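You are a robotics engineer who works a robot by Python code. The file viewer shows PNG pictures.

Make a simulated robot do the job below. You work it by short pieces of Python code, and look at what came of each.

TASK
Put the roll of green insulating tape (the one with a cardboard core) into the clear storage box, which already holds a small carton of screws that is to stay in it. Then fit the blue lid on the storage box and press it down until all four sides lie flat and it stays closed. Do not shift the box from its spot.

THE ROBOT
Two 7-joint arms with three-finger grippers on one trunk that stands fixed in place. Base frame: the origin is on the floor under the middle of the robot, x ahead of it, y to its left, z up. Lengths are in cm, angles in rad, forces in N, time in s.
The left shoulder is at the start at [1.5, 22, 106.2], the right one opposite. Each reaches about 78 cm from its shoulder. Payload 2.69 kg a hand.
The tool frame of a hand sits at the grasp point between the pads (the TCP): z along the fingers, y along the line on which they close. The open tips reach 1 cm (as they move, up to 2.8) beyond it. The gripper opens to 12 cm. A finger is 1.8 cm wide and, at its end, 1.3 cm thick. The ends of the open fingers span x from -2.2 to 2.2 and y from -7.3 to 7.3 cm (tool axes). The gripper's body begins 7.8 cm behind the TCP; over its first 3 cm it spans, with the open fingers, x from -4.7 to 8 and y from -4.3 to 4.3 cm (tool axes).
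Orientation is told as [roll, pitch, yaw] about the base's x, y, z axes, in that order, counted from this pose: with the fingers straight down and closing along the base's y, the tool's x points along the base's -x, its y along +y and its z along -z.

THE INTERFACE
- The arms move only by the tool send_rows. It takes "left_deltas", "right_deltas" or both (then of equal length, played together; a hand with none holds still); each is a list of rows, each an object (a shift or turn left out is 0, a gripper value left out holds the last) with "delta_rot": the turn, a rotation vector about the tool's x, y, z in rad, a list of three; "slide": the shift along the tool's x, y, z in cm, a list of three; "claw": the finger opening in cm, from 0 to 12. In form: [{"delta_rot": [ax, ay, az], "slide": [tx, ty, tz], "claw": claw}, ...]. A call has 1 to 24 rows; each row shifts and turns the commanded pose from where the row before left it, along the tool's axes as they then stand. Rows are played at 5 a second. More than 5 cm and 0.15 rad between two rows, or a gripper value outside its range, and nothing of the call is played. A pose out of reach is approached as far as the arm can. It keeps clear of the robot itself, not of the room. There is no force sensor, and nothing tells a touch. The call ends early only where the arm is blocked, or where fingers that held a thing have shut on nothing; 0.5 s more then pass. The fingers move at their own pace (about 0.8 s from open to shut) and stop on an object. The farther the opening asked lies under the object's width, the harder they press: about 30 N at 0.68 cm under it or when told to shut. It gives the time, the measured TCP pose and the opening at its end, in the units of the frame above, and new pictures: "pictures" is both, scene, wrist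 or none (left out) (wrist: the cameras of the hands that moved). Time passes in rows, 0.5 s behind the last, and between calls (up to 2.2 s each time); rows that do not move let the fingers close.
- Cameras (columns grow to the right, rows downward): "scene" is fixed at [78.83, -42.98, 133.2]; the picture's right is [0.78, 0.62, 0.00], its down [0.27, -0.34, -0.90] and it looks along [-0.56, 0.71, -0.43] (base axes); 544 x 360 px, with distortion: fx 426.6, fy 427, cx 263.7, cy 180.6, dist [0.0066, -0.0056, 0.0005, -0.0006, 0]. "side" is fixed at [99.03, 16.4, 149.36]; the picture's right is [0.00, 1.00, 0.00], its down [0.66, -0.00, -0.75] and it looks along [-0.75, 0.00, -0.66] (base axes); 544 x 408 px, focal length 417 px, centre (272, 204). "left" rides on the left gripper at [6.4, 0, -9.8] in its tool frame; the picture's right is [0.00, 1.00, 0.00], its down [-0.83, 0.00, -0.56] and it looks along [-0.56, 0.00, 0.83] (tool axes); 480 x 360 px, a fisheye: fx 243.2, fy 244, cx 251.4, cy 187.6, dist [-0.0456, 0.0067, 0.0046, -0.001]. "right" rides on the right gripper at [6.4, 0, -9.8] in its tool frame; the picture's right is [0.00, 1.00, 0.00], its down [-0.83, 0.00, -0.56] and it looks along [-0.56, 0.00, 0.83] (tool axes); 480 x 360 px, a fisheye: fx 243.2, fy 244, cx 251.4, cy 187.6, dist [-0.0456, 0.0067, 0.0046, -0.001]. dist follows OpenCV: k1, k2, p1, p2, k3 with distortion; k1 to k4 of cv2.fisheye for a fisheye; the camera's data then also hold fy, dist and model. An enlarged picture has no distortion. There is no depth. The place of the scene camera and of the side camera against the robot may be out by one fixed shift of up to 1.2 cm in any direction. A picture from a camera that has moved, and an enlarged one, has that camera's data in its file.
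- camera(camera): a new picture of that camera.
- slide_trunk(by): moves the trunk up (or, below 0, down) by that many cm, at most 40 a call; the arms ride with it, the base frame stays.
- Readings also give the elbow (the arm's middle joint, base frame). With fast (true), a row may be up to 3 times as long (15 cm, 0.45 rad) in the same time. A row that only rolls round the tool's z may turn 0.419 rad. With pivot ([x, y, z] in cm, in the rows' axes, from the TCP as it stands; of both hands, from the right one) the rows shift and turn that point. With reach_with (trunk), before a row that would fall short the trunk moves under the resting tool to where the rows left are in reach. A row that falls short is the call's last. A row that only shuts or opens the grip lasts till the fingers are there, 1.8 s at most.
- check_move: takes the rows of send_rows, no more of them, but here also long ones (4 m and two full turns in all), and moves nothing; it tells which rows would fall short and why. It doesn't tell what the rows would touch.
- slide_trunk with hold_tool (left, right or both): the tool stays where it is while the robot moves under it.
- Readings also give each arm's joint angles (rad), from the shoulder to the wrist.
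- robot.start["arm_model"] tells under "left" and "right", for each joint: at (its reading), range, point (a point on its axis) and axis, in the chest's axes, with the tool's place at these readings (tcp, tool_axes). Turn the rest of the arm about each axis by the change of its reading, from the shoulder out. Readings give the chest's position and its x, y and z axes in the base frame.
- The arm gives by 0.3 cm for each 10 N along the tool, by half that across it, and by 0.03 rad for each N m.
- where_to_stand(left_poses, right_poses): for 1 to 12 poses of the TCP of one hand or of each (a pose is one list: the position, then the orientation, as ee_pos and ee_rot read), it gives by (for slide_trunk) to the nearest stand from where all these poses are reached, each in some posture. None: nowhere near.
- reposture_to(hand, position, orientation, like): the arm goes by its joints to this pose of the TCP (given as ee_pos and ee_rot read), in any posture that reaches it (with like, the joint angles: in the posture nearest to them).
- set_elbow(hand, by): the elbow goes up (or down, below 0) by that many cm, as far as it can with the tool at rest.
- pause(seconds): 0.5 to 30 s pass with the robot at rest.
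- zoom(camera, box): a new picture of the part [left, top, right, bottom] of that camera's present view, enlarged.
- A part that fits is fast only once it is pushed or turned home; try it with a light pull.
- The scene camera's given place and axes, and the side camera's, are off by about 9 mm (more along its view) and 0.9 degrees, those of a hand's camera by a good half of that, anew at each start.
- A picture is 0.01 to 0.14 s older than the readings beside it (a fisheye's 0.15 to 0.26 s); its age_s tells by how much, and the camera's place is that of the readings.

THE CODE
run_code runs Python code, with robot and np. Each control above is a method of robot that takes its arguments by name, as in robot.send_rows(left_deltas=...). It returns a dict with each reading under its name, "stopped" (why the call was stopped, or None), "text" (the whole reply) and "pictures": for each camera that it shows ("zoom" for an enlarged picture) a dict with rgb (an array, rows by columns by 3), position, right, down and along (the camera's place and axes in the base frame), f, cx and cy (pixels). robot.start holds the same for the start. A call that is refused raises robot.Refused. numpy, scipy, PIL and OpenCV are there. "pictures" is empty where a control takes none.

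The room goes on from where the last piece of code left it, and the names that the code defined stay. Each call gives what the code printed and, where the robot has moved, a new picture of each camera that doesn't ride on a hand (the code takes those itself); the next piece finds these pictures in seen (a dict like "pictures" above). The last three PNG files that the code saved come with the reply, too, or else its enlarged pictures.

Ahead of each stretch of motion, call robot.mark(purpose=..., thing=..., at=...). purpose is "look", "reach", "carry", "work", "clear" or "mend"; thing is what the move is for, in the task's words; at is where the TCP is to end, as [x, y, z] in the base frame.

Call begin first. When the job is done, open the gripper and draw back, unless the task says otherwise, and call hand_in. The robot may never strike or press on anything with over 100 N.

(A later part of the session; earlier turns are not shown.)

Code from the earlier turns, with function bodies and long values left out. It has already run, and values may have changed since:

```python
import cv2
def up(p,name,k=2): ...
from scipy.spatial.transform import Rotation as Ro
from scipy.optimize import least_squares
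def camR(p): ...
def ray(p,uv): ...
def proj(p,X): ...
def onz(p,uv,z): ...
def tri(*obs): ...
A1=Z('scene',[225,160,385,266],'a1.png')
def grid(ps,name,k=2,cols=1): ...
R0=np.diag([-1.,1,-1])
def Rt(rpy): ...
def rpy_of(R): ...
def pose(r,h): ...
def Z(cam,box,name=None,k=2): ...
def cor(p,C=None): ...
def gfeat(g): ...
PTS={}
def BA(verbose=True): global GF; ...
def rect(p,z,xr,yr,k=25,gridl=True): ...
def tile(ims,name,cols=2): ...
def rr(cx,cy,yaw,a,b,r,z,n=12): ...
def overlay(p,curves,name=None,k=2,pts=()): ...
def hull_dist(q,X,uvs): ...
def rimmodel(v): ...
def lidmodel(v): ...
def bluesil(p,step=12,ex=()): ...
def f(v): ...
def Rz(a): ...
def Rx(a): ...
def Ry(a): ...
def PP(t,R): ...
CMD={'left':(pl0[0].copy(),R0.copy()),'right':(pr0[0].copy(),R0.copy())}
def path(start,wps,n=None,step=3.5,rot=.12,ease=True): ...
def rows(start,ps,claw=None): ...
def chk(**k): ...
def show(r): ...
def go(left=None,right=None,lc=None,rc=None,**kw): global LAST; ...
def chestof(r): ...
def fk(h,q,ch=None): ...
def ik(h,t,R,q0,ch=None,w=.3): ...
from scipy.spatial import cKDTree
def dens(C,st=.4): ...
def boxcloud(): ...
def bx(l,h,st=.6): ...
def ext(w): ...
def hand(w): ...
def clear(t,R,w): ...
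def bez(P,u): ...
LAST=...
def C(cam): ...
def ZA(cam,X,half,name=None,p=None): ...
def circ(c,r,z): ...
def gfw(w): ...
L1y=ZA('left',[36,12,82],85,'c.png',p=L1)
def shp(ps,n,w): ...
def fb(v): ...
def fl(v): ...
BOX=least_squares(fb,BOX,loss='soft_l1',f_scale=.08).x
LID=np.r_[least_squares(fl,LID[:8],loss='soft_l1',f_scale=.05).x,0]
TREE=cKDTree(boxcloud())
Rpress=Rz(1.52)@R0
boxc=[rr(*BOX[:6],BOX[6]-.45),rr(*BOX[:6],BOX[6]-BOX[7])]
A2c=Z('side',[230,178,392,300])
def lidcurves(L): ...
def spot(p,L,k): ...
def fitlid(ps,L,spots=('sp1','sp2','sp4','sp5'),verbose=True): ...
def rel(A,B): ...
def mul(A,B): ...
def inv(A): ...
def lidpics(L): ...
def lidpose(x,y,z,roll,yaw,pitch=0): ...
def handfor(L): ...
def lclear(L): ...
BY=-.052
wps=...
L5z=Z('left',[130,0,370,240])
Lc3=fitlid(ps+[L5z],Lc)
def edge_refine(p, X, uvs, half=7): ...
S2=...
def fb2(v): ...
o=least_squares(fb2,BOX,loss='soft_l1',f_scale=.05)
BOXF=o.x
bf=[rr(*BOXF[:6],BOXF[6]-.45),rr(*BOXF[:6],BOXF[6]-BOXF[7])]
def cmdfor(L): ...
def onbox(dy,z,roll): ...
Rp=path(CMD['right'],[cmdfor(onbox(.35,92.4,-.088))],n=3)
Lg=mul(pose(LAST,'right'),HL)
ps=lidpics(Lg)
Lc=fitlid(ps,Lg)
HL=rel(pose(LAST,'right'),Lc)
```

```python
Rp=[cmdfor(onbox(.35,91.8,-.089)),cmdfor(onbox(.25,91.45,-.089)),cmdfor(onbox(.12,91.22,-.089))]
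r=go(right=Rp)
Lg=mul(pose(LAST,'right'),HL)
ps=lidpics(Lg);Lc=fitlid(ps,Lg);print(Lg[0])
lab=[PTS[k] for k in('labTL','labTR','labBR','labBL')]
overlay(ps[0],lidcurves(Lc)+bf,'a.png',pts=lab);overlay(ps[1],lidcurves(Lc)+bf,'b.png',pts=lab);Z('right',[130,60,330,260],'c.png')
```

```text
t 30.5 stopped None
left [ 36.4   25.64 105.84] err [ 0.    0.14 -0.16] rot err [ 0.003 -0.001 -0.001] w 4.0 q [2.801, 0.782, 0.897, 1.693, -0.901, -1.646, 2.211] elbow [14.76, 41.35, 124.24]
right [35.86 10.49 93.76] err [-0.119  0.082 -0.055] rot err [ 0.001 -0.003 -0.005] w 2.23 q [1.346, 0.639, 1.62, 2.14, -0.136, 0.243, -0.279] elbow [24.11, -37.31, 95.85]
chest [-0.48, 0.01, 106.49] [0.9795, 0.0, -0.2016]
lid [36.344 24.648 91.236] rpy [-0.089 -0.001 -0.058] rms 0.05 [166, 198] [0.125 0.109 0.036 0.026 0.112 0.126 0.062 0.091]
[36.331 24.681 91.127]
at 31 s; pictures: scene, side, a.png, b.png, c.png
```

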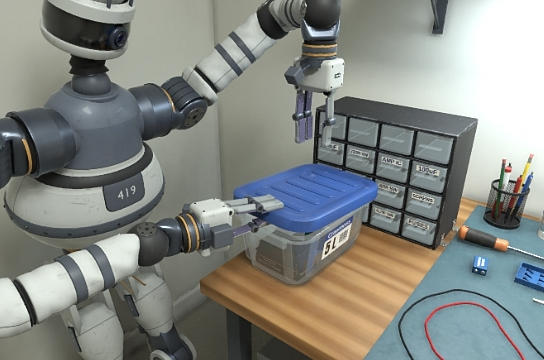

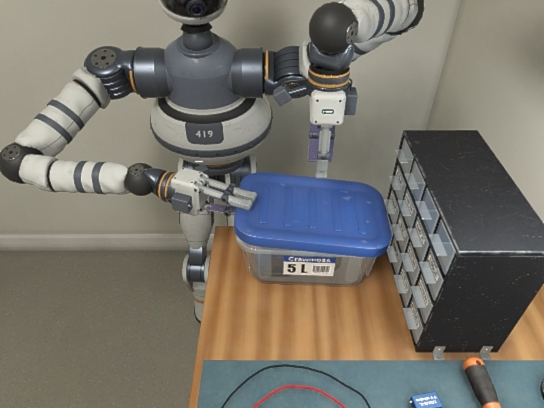

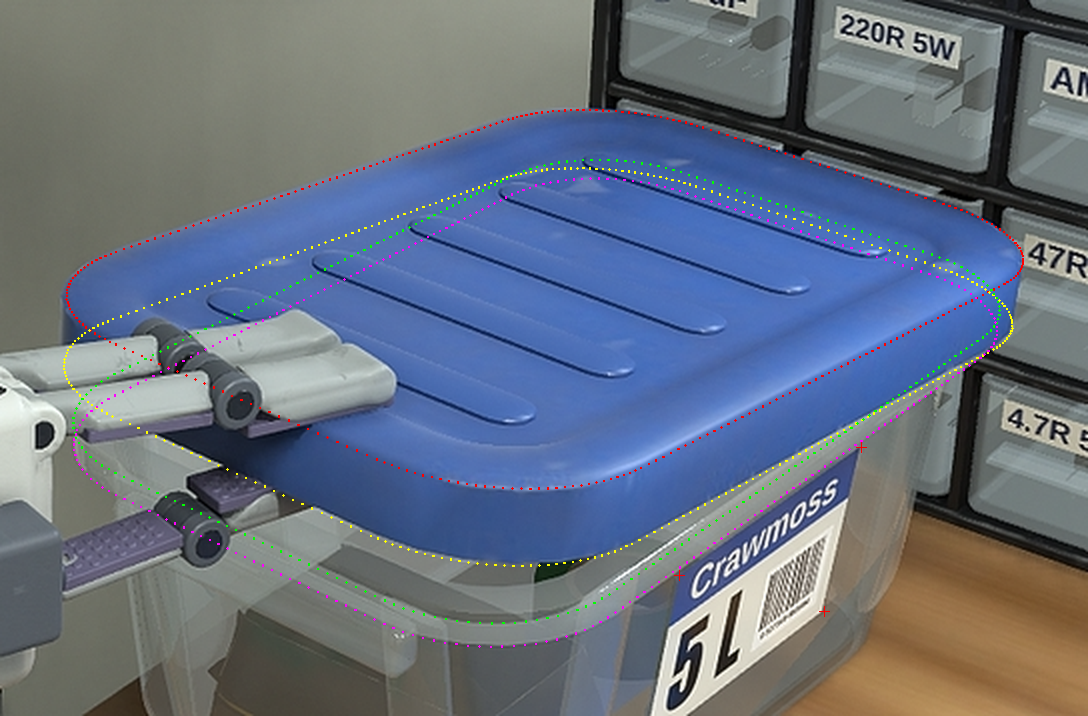

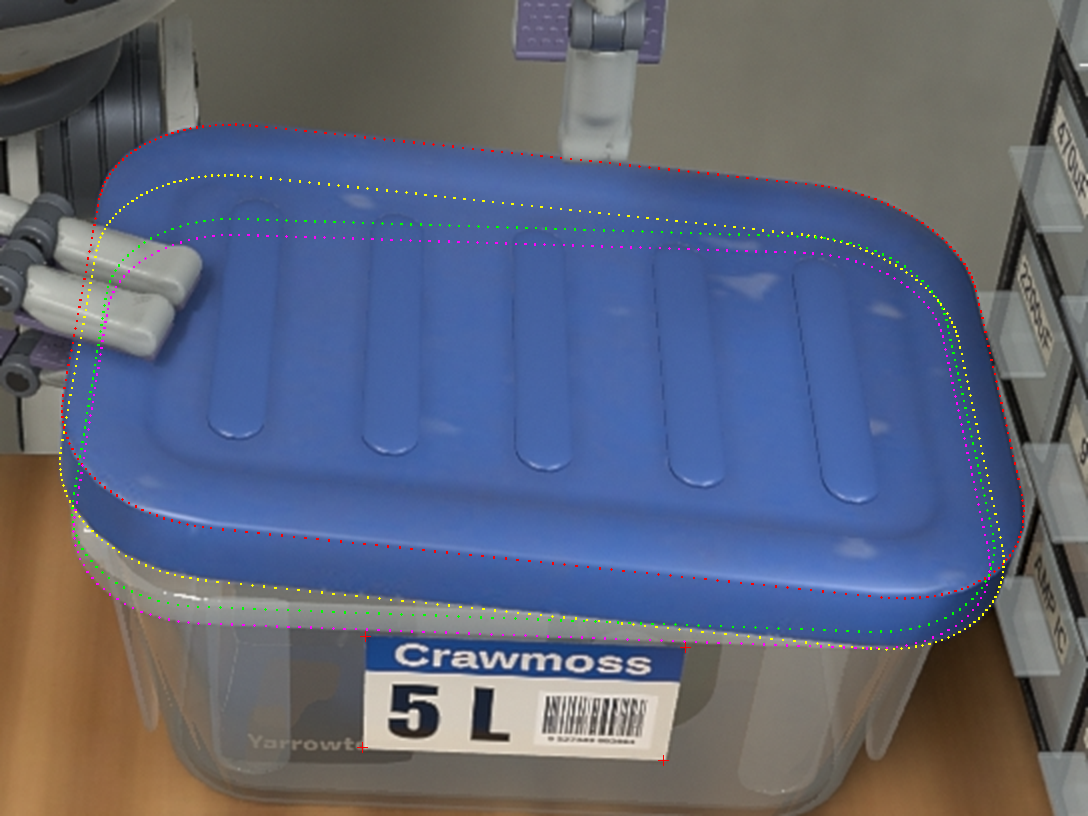

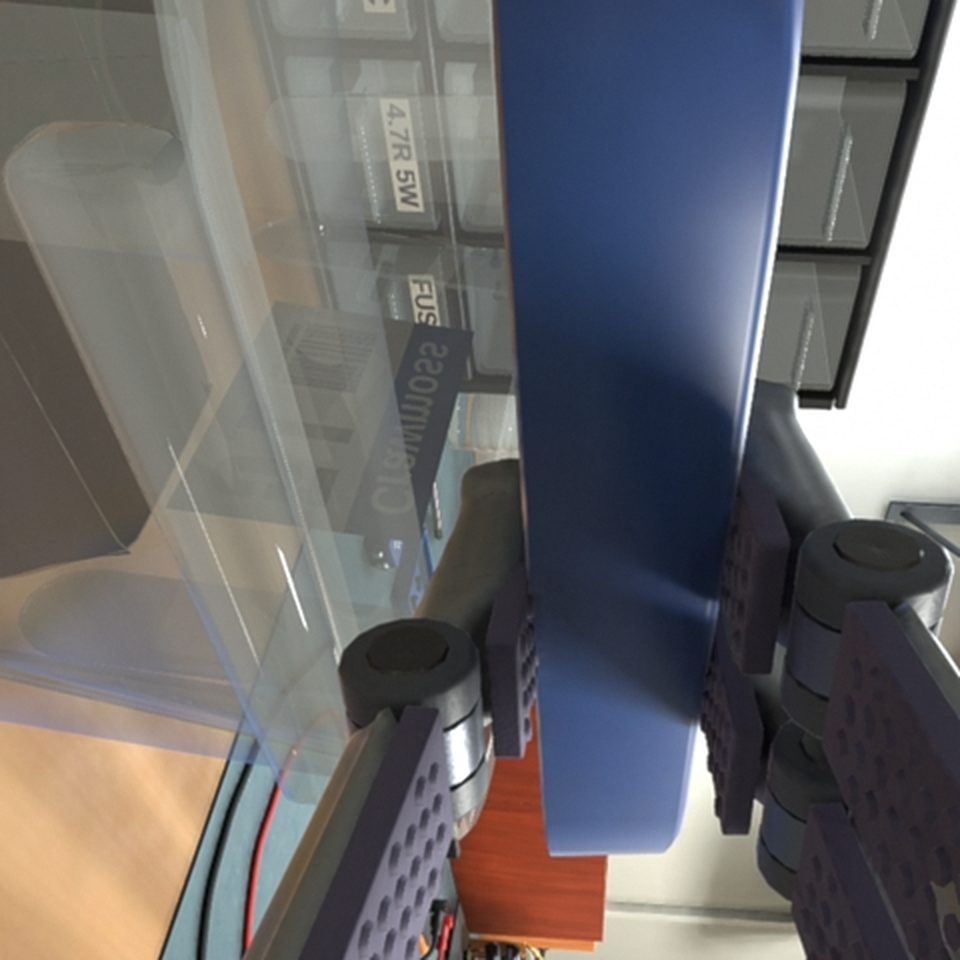

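```python
far=Lc[0]+Lc[1]@[0,14.85,0]
ax=Rz(BY)@[1,0,0];dR=Ro.from_rotvec(-.033*ax).as_matrix()
tc,Rc=CMD['right'];Trel=(far+dR@(tc-far)+[.02,0,-.12],Rz(.004)@dR@Rc)
print(Trel[0])
robot.mark(purpose='clear',thing='blue lid',at=[float(x) for x in Trel[0]+[-.5,-9,0]])
Rp=path(CMD['right'],[Trel],n=2)+[Trel]
r=go(right=Rp,rc=3.2)
ps=lidpics(Lc);Lc=fitlid(ps,Lc)
overlay(ps[0],lidcurves(Lc)+bf,'a.png',pts=lab);overlay(ps[1],lidcurves(Lc)+bf,'b.png',pts=lab);Z('right',[130,60,330,260],'c.png')
```

```text
[36.006 10.552 94.651]
t 31.3 stopped None
left [ 36.39  25.64 105.84] err [-0.01  0.14 -0.16] rot err [ 0.003 -0.001 -0.001] w 4.0 q [2.801, 0.782, 0.897, 1.693, -0.901, -1.646, 2.211] elbow [14.76, 41.35, 124.24]
right [35.88 10.54 94.67] err [-0.126 -0.012  0.019] rot err [ 0.003 -0.002 -0.   ] w 3.15 q [1.442, 0.635, 1.569, 2.152, -0.077, 0.262, -0.271] elbow [25.3, -36.92, 98.03]
chest [-0.49, 0.02, 106.5] [0.9795, 0.0, -0.2013]
lid [36.364 24.694 91.109] rpy [-0.125  0.001 -0.055] rms 0.086 [165, 195] [0.728 0.1   0.041 0.032 0.118 0.119 0.051 0.064]
at 31 s; pictures: scene, side, a.png, b.png, c.png
```

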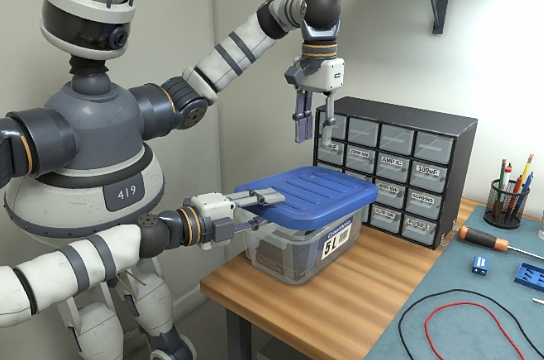

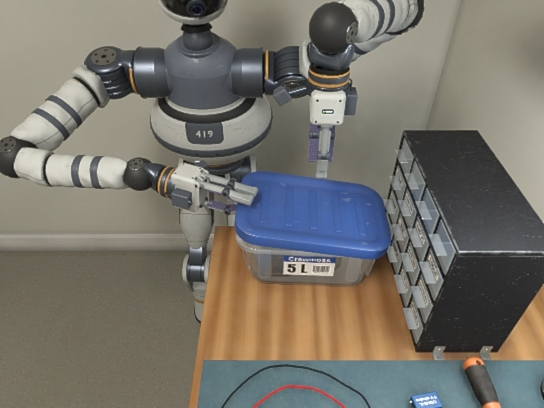

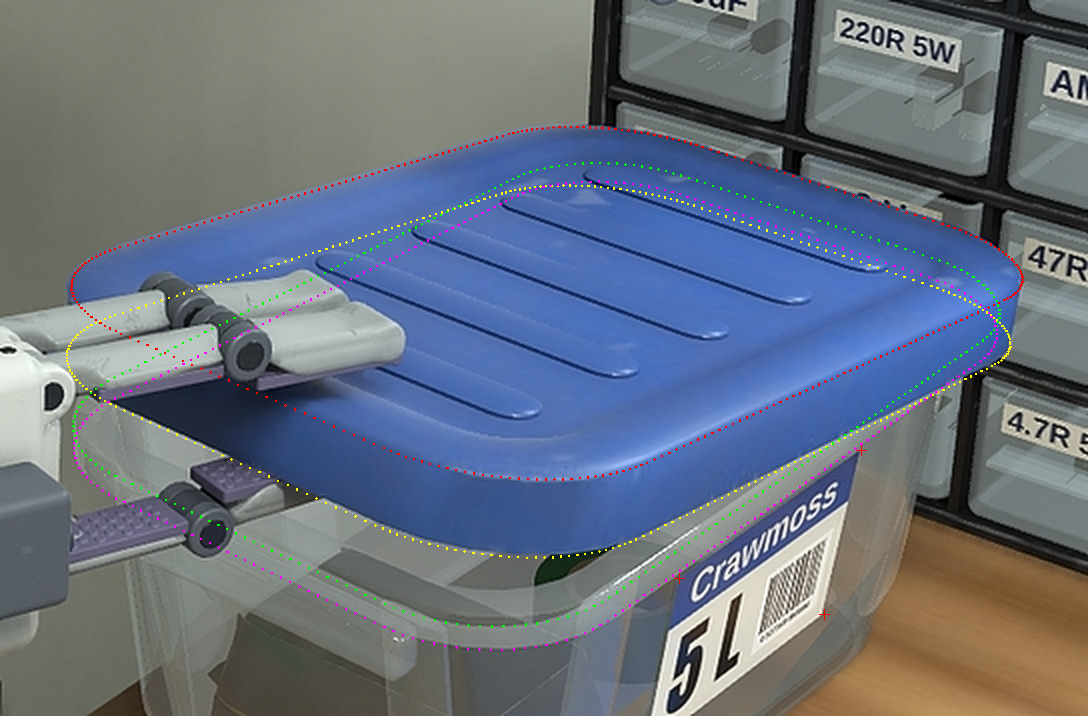

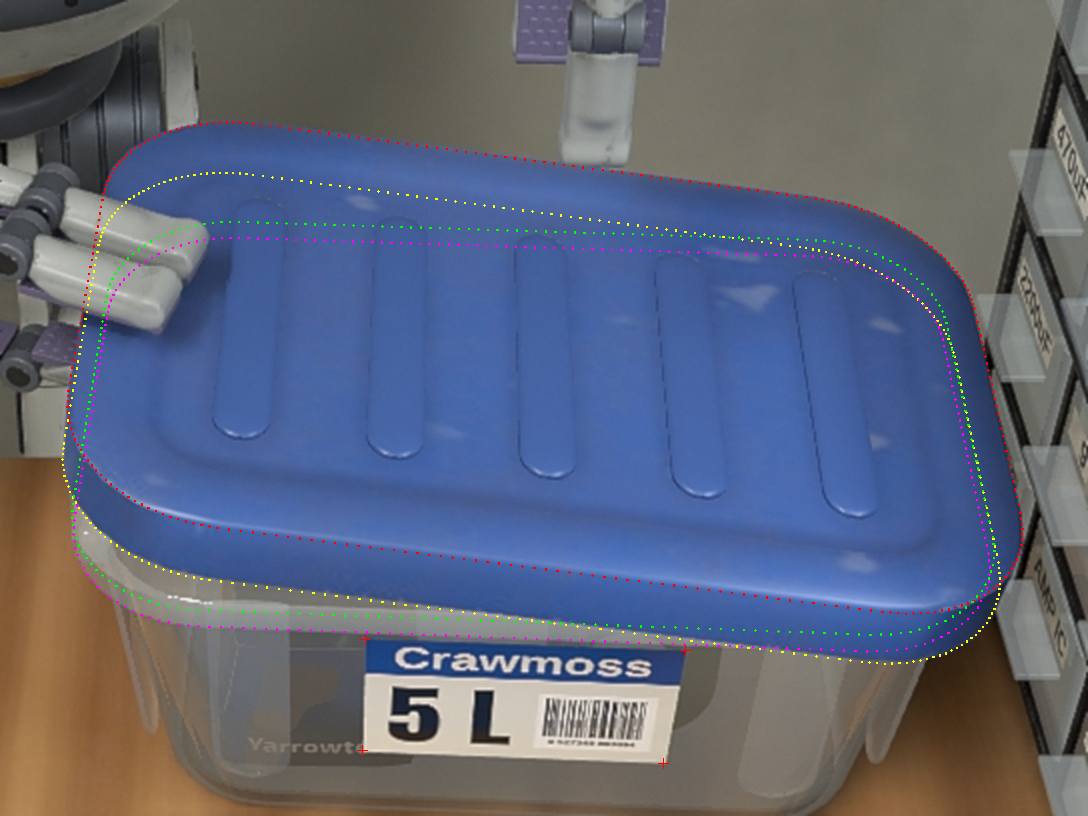

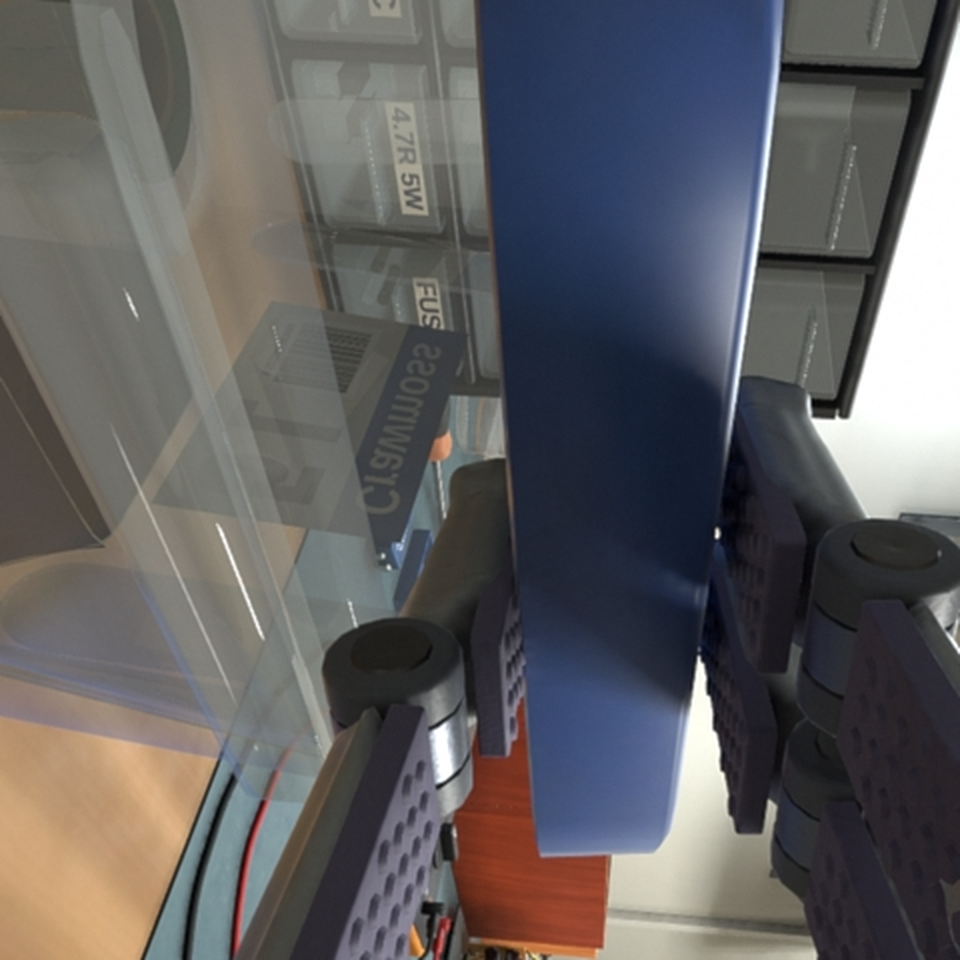

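```python
ey=Rz(BY)@[0,1,0];tc,Rc=CMD['right']
ds=[.4,1.,1.7,2.3,2.8,3.2,3.6,4.,4.6,5.8,7.2,8.]
Rp=[(tc-ey*d+[0,0,-min(.15,.08*d)],Rc) for d in ds]
print(chk(right=Rp))
r=go(right=Rp)
Lg=onbox(0,89.4,0)
ps=lidpics(Lg);Lc=fitlid(ps,Lg)
overlay(ps[0],lidcurves(Lc)+bf,'a.png',pts=lab);overlay(ps[1],lidcurves(Lc)+bf,'b.png',pts=lab);up(C('right'),'c.png')
```

```text
every row is in reach
t 34.1 stopped None
left [ 36.39  25.65 105.83] err [-0.01  0.15 -0.17] rot err [ 0.003 -0.001 -0.001] w 4.0 q [2.801, 0.782, 0.897, 1.693, -0.901, -1.646, 2.211] elbow [14.76, 41.35, 124.24]
right [35.46  2.57 94.37] err [-0.13   0.007 -0.131] rot err [ 0.005 -0.002 -0.   ] w 3.15 q [1.4, 0.932, 1.602, 2.25, -0.105, 0.061, -0.26] elbow [19.7, -43.87, 99.13]
chest [-0.49, 0.02, 106.49] [0.9795, 0.0, -0.2016]
lid [36.4   24.591 89.269] rpy [ 0.003  0.005 -0.054] rms 0.047 [170, 191] [0.134 0.079 0.039 0.029 0.114 0.095 0.038 0.078]
at 34 s; pictures: scene, side, a.png, b.png, c.png
```

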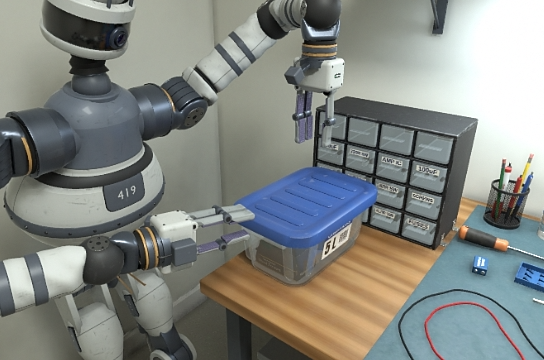

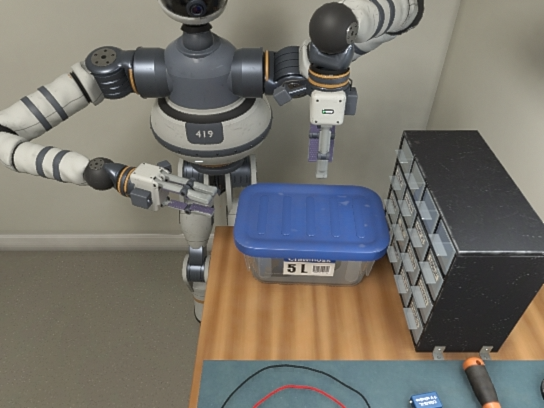

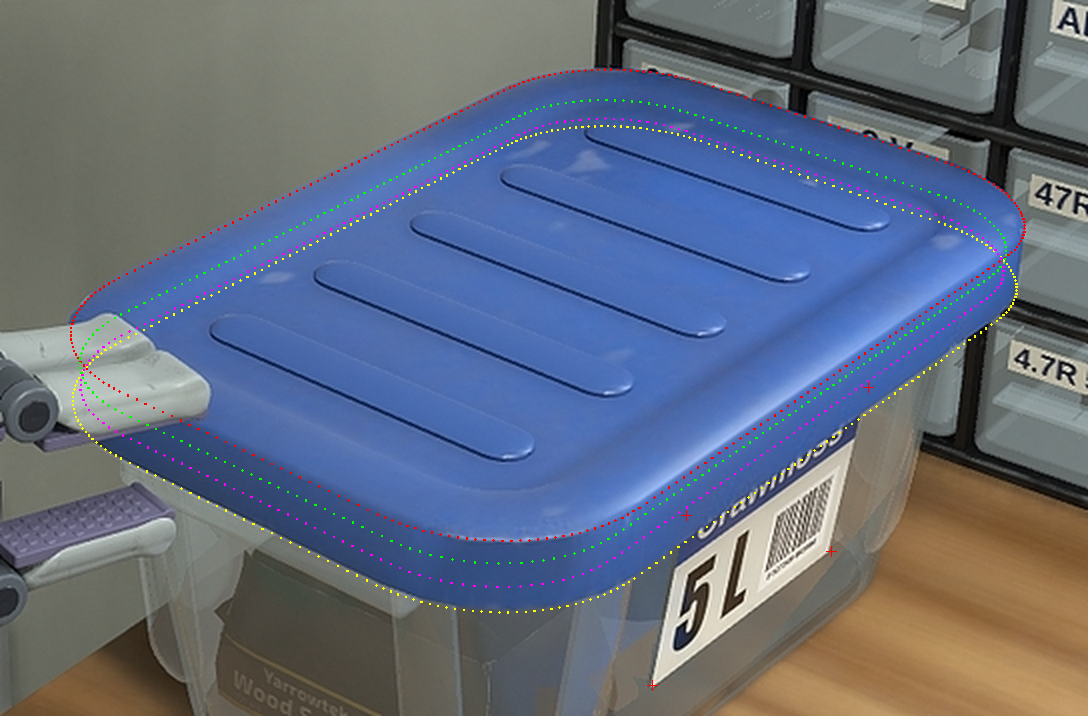

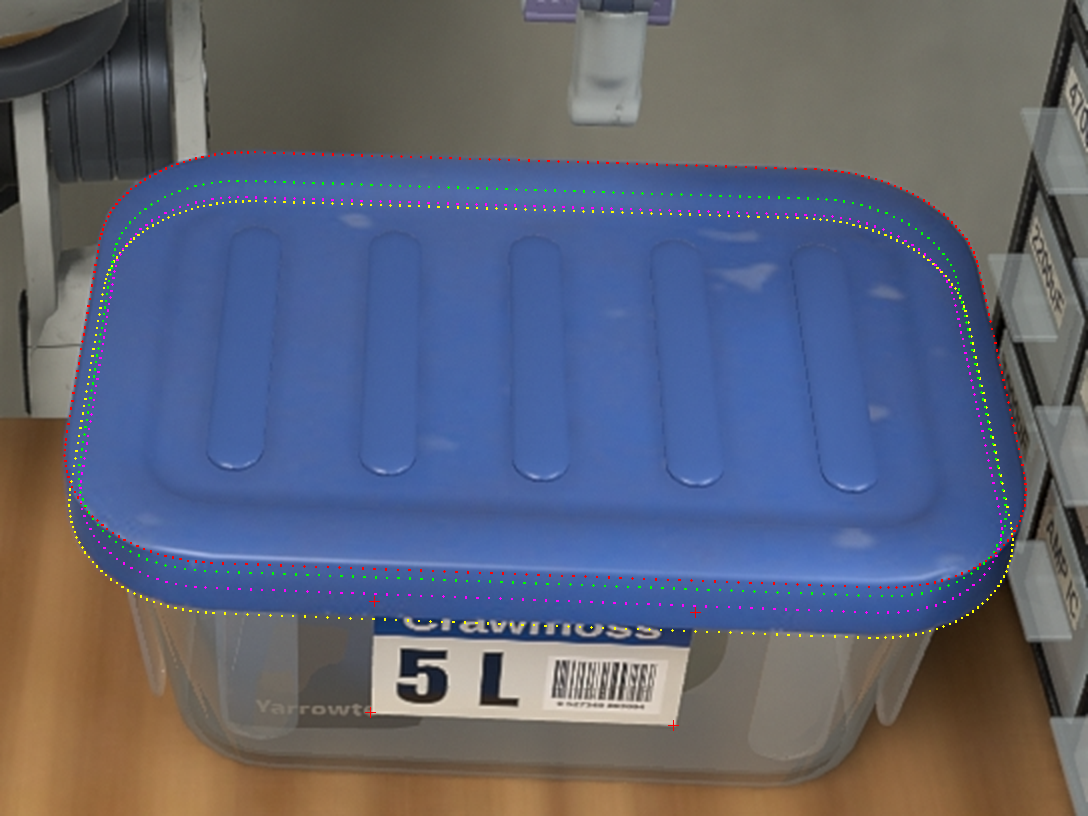

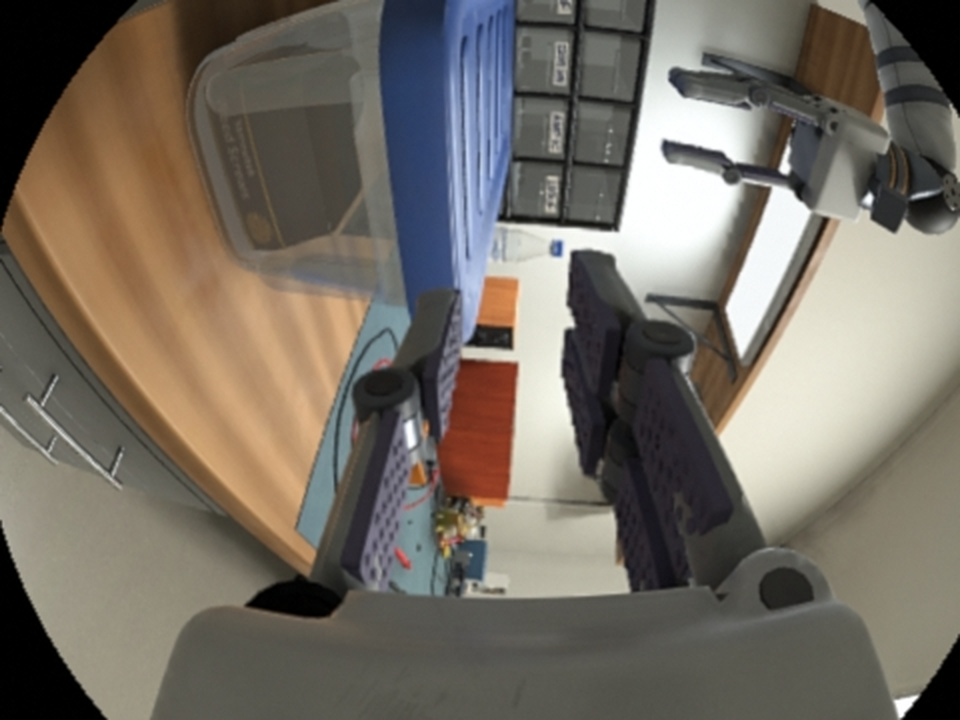

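```python
RB=[('side',[228,225,308,285]),('side',[320,225,400,285]),('scene',[260,215,350,275]),('scene',[310,170,400,230]),('side',[228,170,308,230]),('side',[320,170,400,230])]
REF=[Z(c,b) for c,b in RB];L_rest=Lc
def blue(p):
    im=p['rgb'].astype(np.float32);return np.clip((im[...,2]-im[...,1])/(im[...,2]+10),.1,.28)
def drop(save=None):
    now=[Z(c,b) for c,b in RB];o=[]
    for a,b in zip(REF,now):
        A,B=[cv2.GaussianBlur(blue(p),(0,0),1.5) for p in (a,b)]
        ss=np.arange(-30,30,.25);e=[]
        for d in ss:
            W=cv2.warpAffine(A,np.float32([[1,0,0],[0,1,d]]),A.shape[::-1]);e.append(np.abs(W-B)[32:-32].mean())
        d=ss[np.argmin(e)];q=cor(a);X=onz(q,(272,180),90.)
        o.append(round(float(d/(proj(q,X-[0,0,1])[1]-proj(q,X)[1])),2))
    print('lid sank by (front-right, front-left, scene near, scene far, back-right, back-left):',o)
    return now
Tc=np.array([36.4,24.5,94.35])
robot.mark(purpose='work',thing='blue lid',at=[36.4,24.5,93.9])
Lp=path(CMD['left'],[(Tc+[0,0,1.2],Rpress)],n=5)+[(Tc+[0,0,d],Rpress) for d in (.5,0,-.35,-.7,-1.,-1.)]
print(chk(left=Lp))
r=go(left=Lp)
now=drop()
ps=lidpics(Lc);Lc=fitlid(ps,Lc,spots=('sp1','sp2'))
up(ps[0],'a.png');up(C('right'),'b.png')
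```

```text
every row is in reach
t 36.4 stopped None
left [36.27 24.61 94.11] err [-0.13  0.11  0.76] rot err [ 0.003 -0.001 -0.001] w 4.08 q [2.641, 0.826, 0.789, 1.934, -1.073, -1.335, 2.337] elbow [16.52, 42.16, 121.01]
right [35.31  2.52 94.42] err [-0.28  -0.043 -0.081] rot err [ 0.005 -0.002 -0.   ] w 3.15 q [1.393, 0.93, 1.604, 2.244, -0.106, 0.059, -0.26] elbow [19.86, -43.65, 98.95]
chest [-0.67, 0.0, 106.57] [0.9803, 0.0001, -0.1974]
lid sank by (front-right, front-left, scene near, scene far, back-right, back-left): [0.0, 0.0, 0.0, 0.0, 0.01, 0.02]
lid [36.42  24.582 89.267] rpy [ 0.002  0.003 -0.054] rms 0.05 [161, 174] [0.161 0.075 0.13  0.091]
at 36 s; pictures: scene, side, a.png, b.png
```

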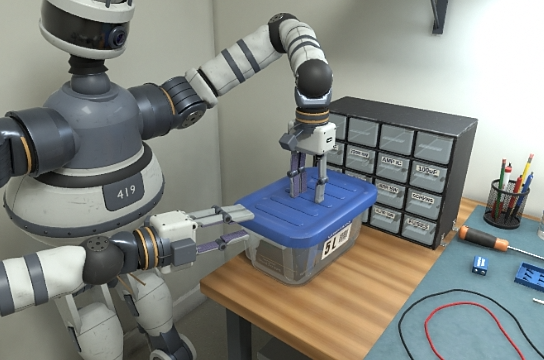

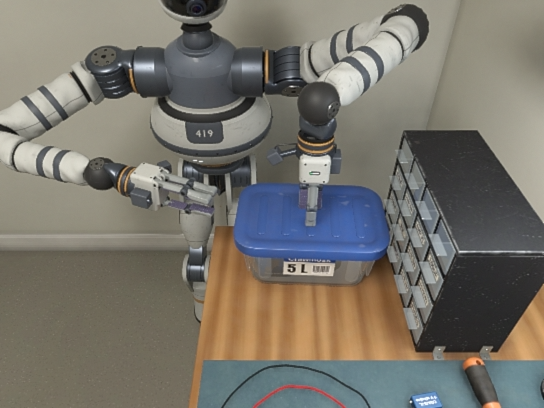

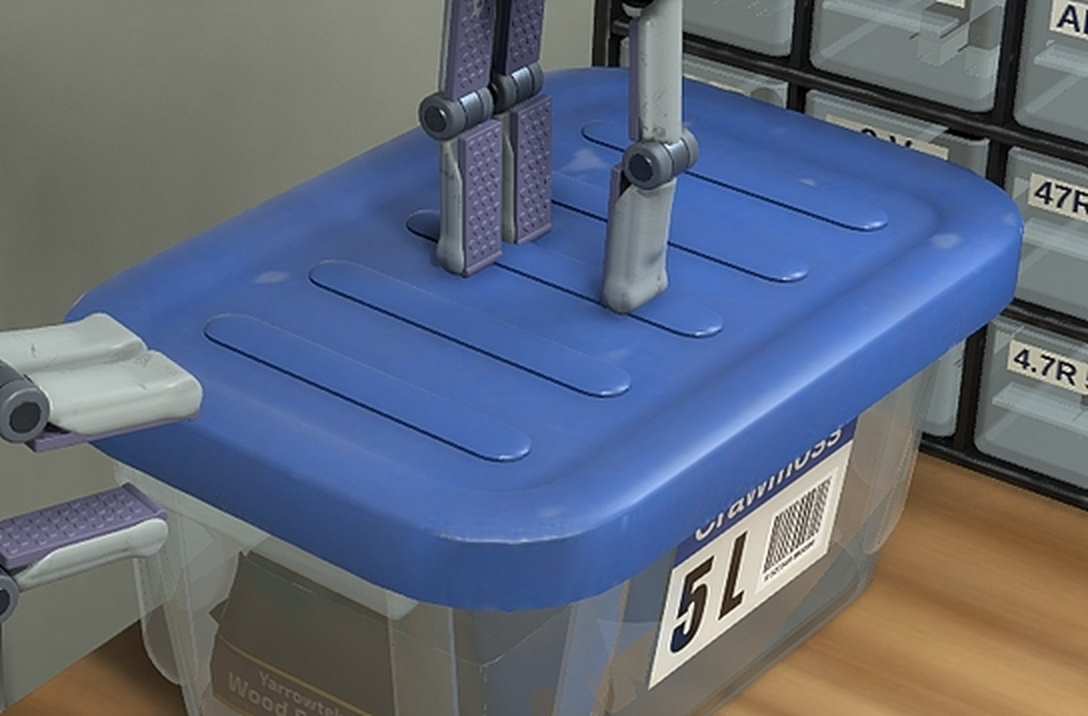

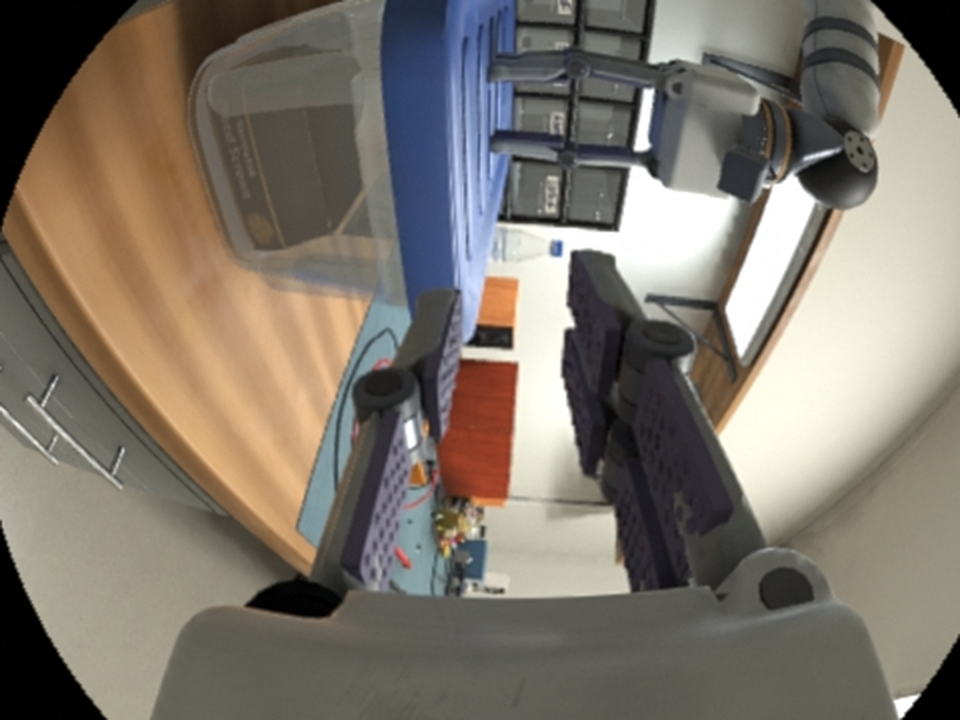

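```python
r=go(left=[(Tc+[0,0,d],Rpress) for d in (-1.3,-1.55,-1.8,-1.8)])
now=drop()
up(now[0],'a.png');up(REF[0],'b.png')
```

```text
t 37.5 stopped None
left [36.25 24.6  94.09] err [-0.15  0.1   1.54] rot err [ 0.003 -0.003 -0.001] w 4.09 q [2.642, 0.824, 0.785, 1.932, -1.073, -1.333, 2.337] elbow [16.67, 42.01, 121.11]
right [35.4   2.45 94.47] err [-0.19  -0.113 -0.031] rot err [0.004 0.001 0.001] w 3.15 q [1.393, 0.93, 1.604, 2.244, -0.106, 0.059, -0.26] elbow [19.86, -43.65, 98.95]
chest [-0.63, -0.0, 106.63] [0.9803, 0.0001, -0.1976]
lid sank by (front-right, front-left, scene near, scene far, back-right, back-left): [0.01, 0.0, 0.01, 0.0, 0.02, 0.02]
at 38 s; pictures: scene, side, a.png, b.png
```

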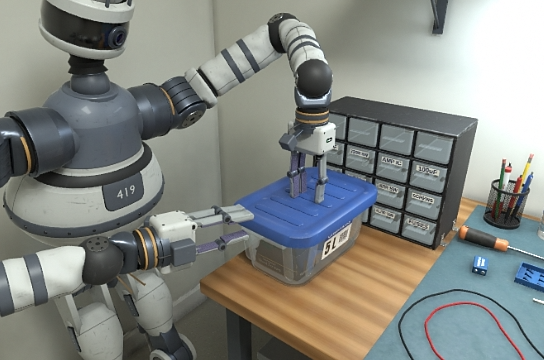

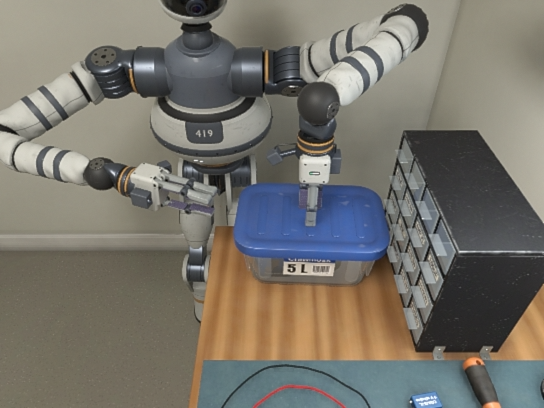

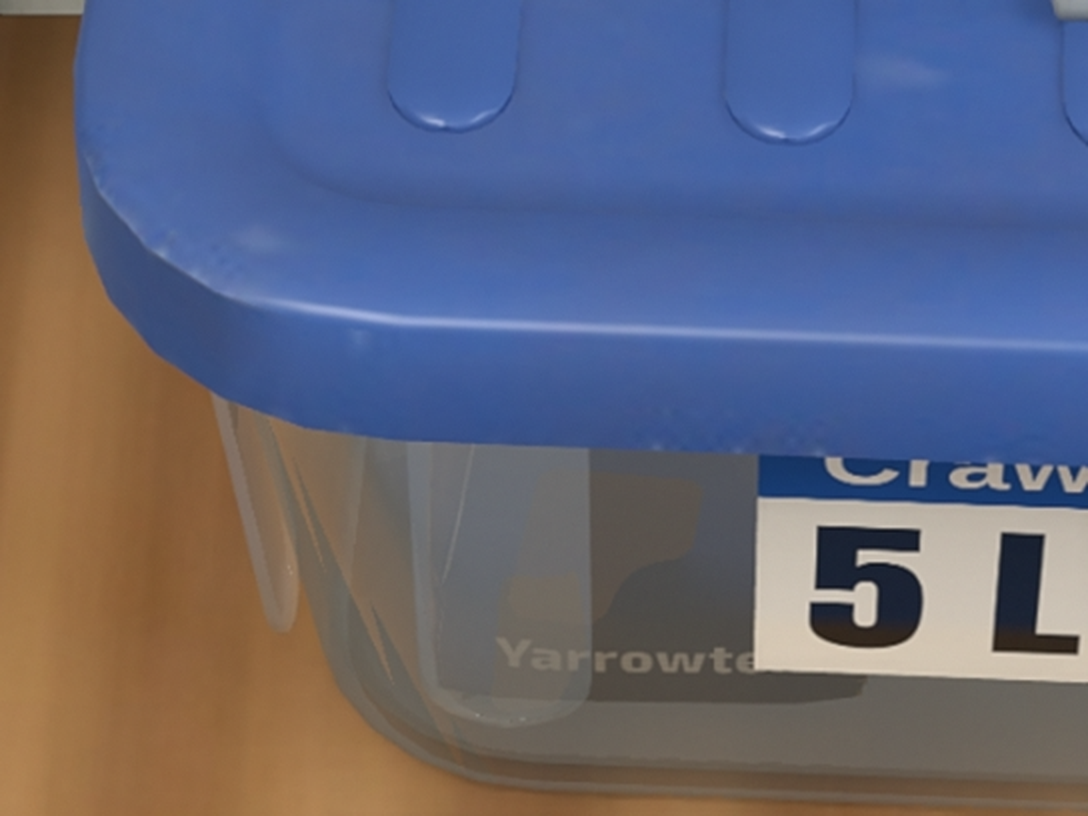

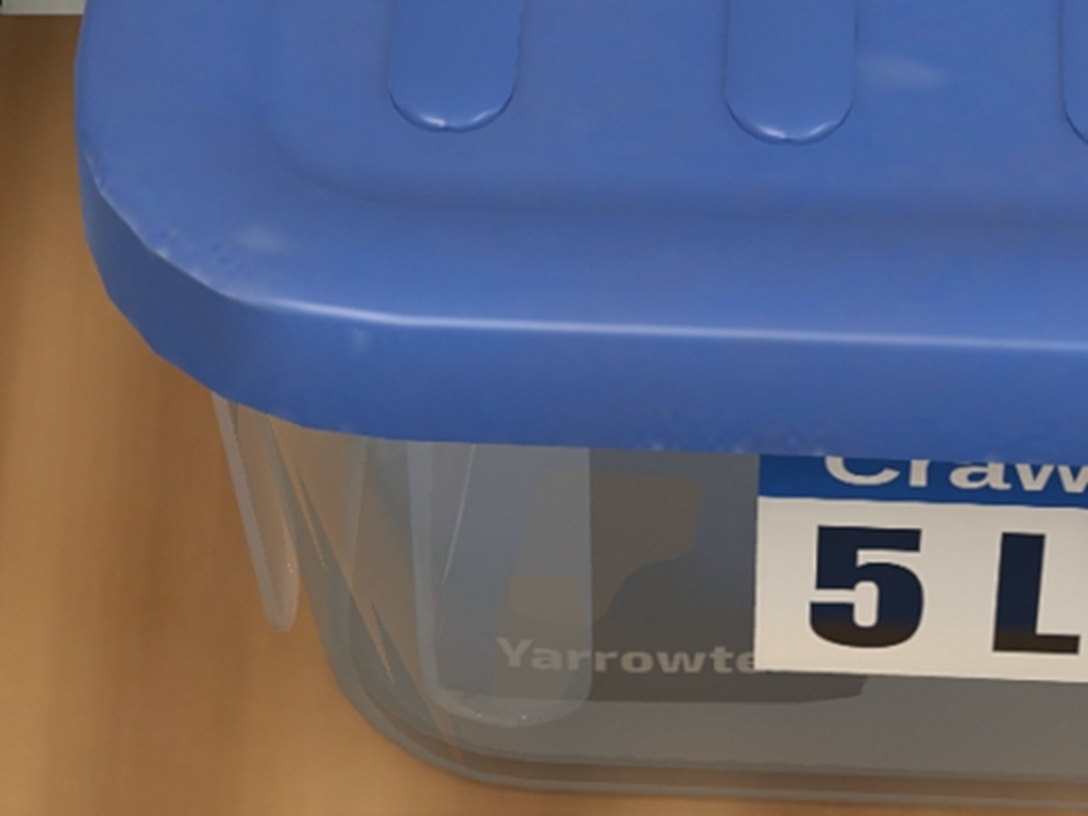

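```python
print('handle back end',tri((cor(A1),(58,233)),(cor(L1y),(349.5,293.5))),'front end',tri((cor(A1),(200,301)),(cor(L1y),(150,330))))
R6=Z('right',[110,0,290,180]);overlay(R6,lidcurves(Lc),'a.png');S6=Z('scene',[228,200,318,260]);up(S6,'b.png')
```

```text
handle back end (array([30.336, 10.467, 88.138]), [0.04, 0.04]) front end (array([40.849, 10.032, 88.074]), [0.13, 0.13])
at 38 s; pictures: a.png, b.png
```

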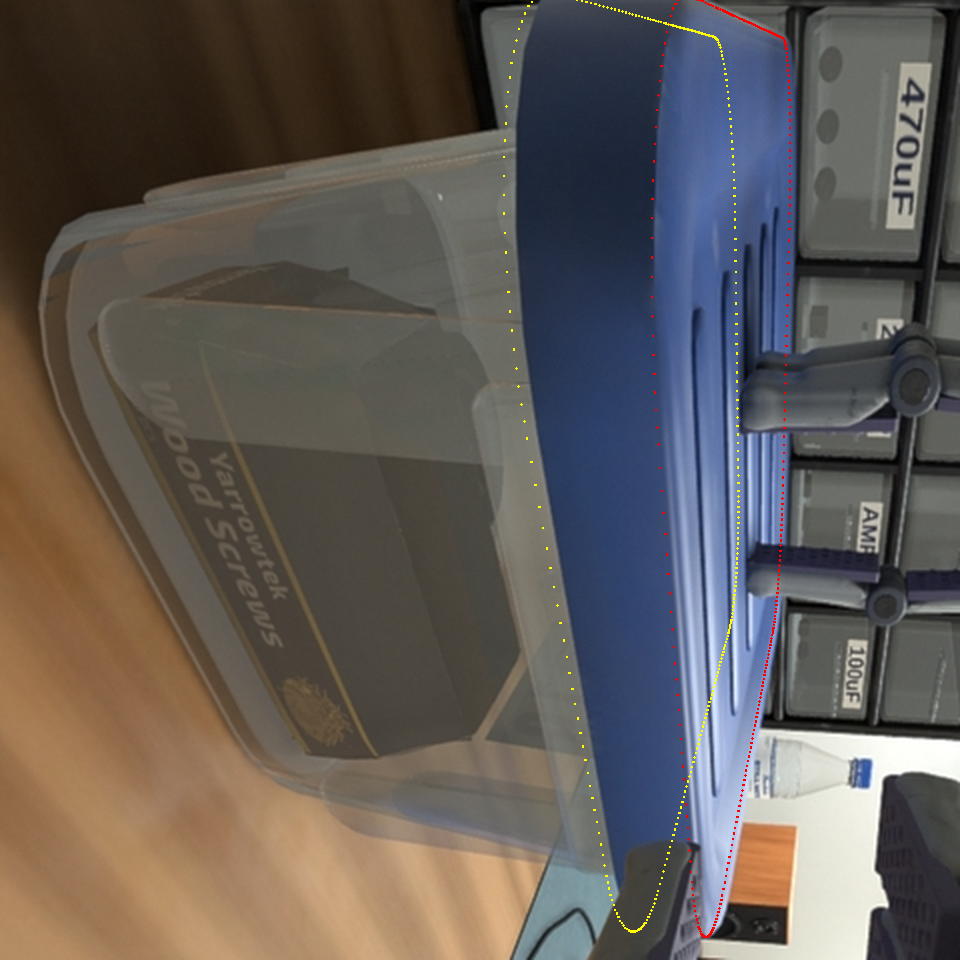

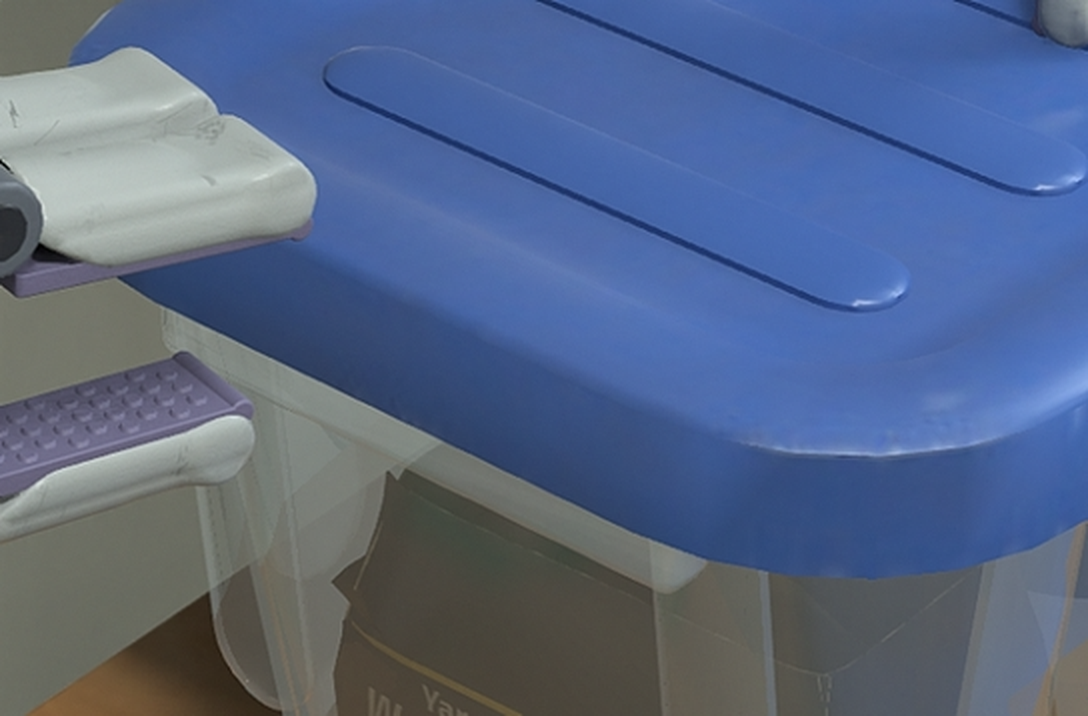

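```python
Lh=(np.array([36.39,24.57,89.27]),Rz(-.053))
ph=.52;E=Lh[0]+Lh[1]@[4.88+4.93*np.sin(ph),-9.92-4.93*np.cos(ph),0]
Rh=Rz(.42)@Rx(np.pi/2)@R0;zh=Rh[:,2]
Th=E+zh*(.8-2.8)+[0,0,2.0-.65]
print(E,Th)
Rp=path(CMD['right'],[(Th-zh*2.4,Rh)],n=7)+[(Th-zh*1.3,Rh),(Th-zh*.5,Rh),(Th,Rh)]
Lp=[(Tc+[0,0,d],Rpress) for d in (-1,0,1.2,2.2)];Lp+=[Lp[-1]]*(len(Rp)-4)
LT=cKDTree(np.vstack([dens(rr(0,0,0,*LID[3:6],z),.2)@Lh[1].T+Lh[0] for z in np.linspace(0,2.35,8)]))
print(chk(left=Lp,right=Rp),[round(LT.query(hand(4)@R.T+t)[0].min(),2) for t,R in Rp],[clear(t,R,4) for t,R in Rp])
robot.mark(purpose='reach',thing='blue lid (corner, for a light pull)',at=[float(x) for x in Th])
r=go(left=Lp,right=Rp,rc=4.)
now=drop()
FB=[('side',[235,240,315,300]),('side',[310,240,390,300]),('scene',[262,228,362,294])]
F0=[Z(c,b) for c,b in FB]
up(F0[0],'a.png');up(F0[2],'b.png');R7=Z('right',[150,60,330,240],'c.png')
```

```text
[42.957 10.003 89.27 ] [43.773  8.177 90.62 ]
every row is in reach [np.float64(3.99), np.float64(3.37), np.float64(2.69), np.float64(2.07), np.float64(1.67), np.float64(1.58), np.float64(1.68), np.float64(0.79), np.float64(0.69), np.float64(0.66)] [4.27, 3.61, 2.93, 2.3, 1.89, 1.94, 2.08, 1.29, 1.1, 0.63]
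t 38.9 stopped stopped in row 5 (left hand): the held thing left the tool; the commanded pose is now the measured one
left [36.37 24.54 96.63] err [-0.03  0.04  0.08] rot err [-0.004  0.    -0.002] w 4.78 q [2.681, 0.829, 0.829, 1.902, -1.031, -1.407, 2.323] elbow [16.05, 42.18, 121.56]
right [41.7   5.03 91.93] err [-2.073 -3.147  1.31 ] rot err [-0.024 -0.013 -0.224] w 3.95 q [1.466, 0.541, 1.592, 1.375, -0.126, -0.923, -0.218] elbow [26.9, -34.58, 98.08]
chest [-0.31, 0.01, 106.45] [0.9793, 0.0, -0.2026]
t: 38.9
left_ee_pos: [36.37, 24.54, 96.63]
left_ee_rot: [0.0, 0.004, 1.518]
left_grip_width: 4.78
left_joint angles: [2.681, 0.829, 0.829, 1.902, -1.031, -1.407, 2.323]
left_elbow: [16.05, 42.18, 121.56]
right_ee_pos: [41.7, 5.03, 91.93]
right_ee_rot: [1.544, -0.005, 0.196]
right_grip_width: 3.95
right_joint angles: [1.466, 0.541, 1.592, 1.375, -0.126, -0.923, -0.218]
right_elbow: [26.9, -34.58, 98.08]
left joints allow a turn about the tool's z of: [5.411, -0.873]
right joints allow a turn about the tool's z of: [3.84, -3.316]
trunk travel left (down, up): [-42.3, 1.5]
chest position: [-0.31, 0.01, 106.45]
chest axes: [[0.9793, 0.0, -0.2026], [0.0, 1.0, 0.0], [0.2026, 0.0, 0.9793]]
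stopped in row 5 (left hand): the held thing left the tool; the commanded pose is now the measured one
lid sank by (front-right, front-left, scene near, scene far, back-right, back-left): [0.0, 0.0, 0.0, 0.0, 0.01, 0.02]
at 39 s; pictures: scene, side, a.png, b.png, c.png
```

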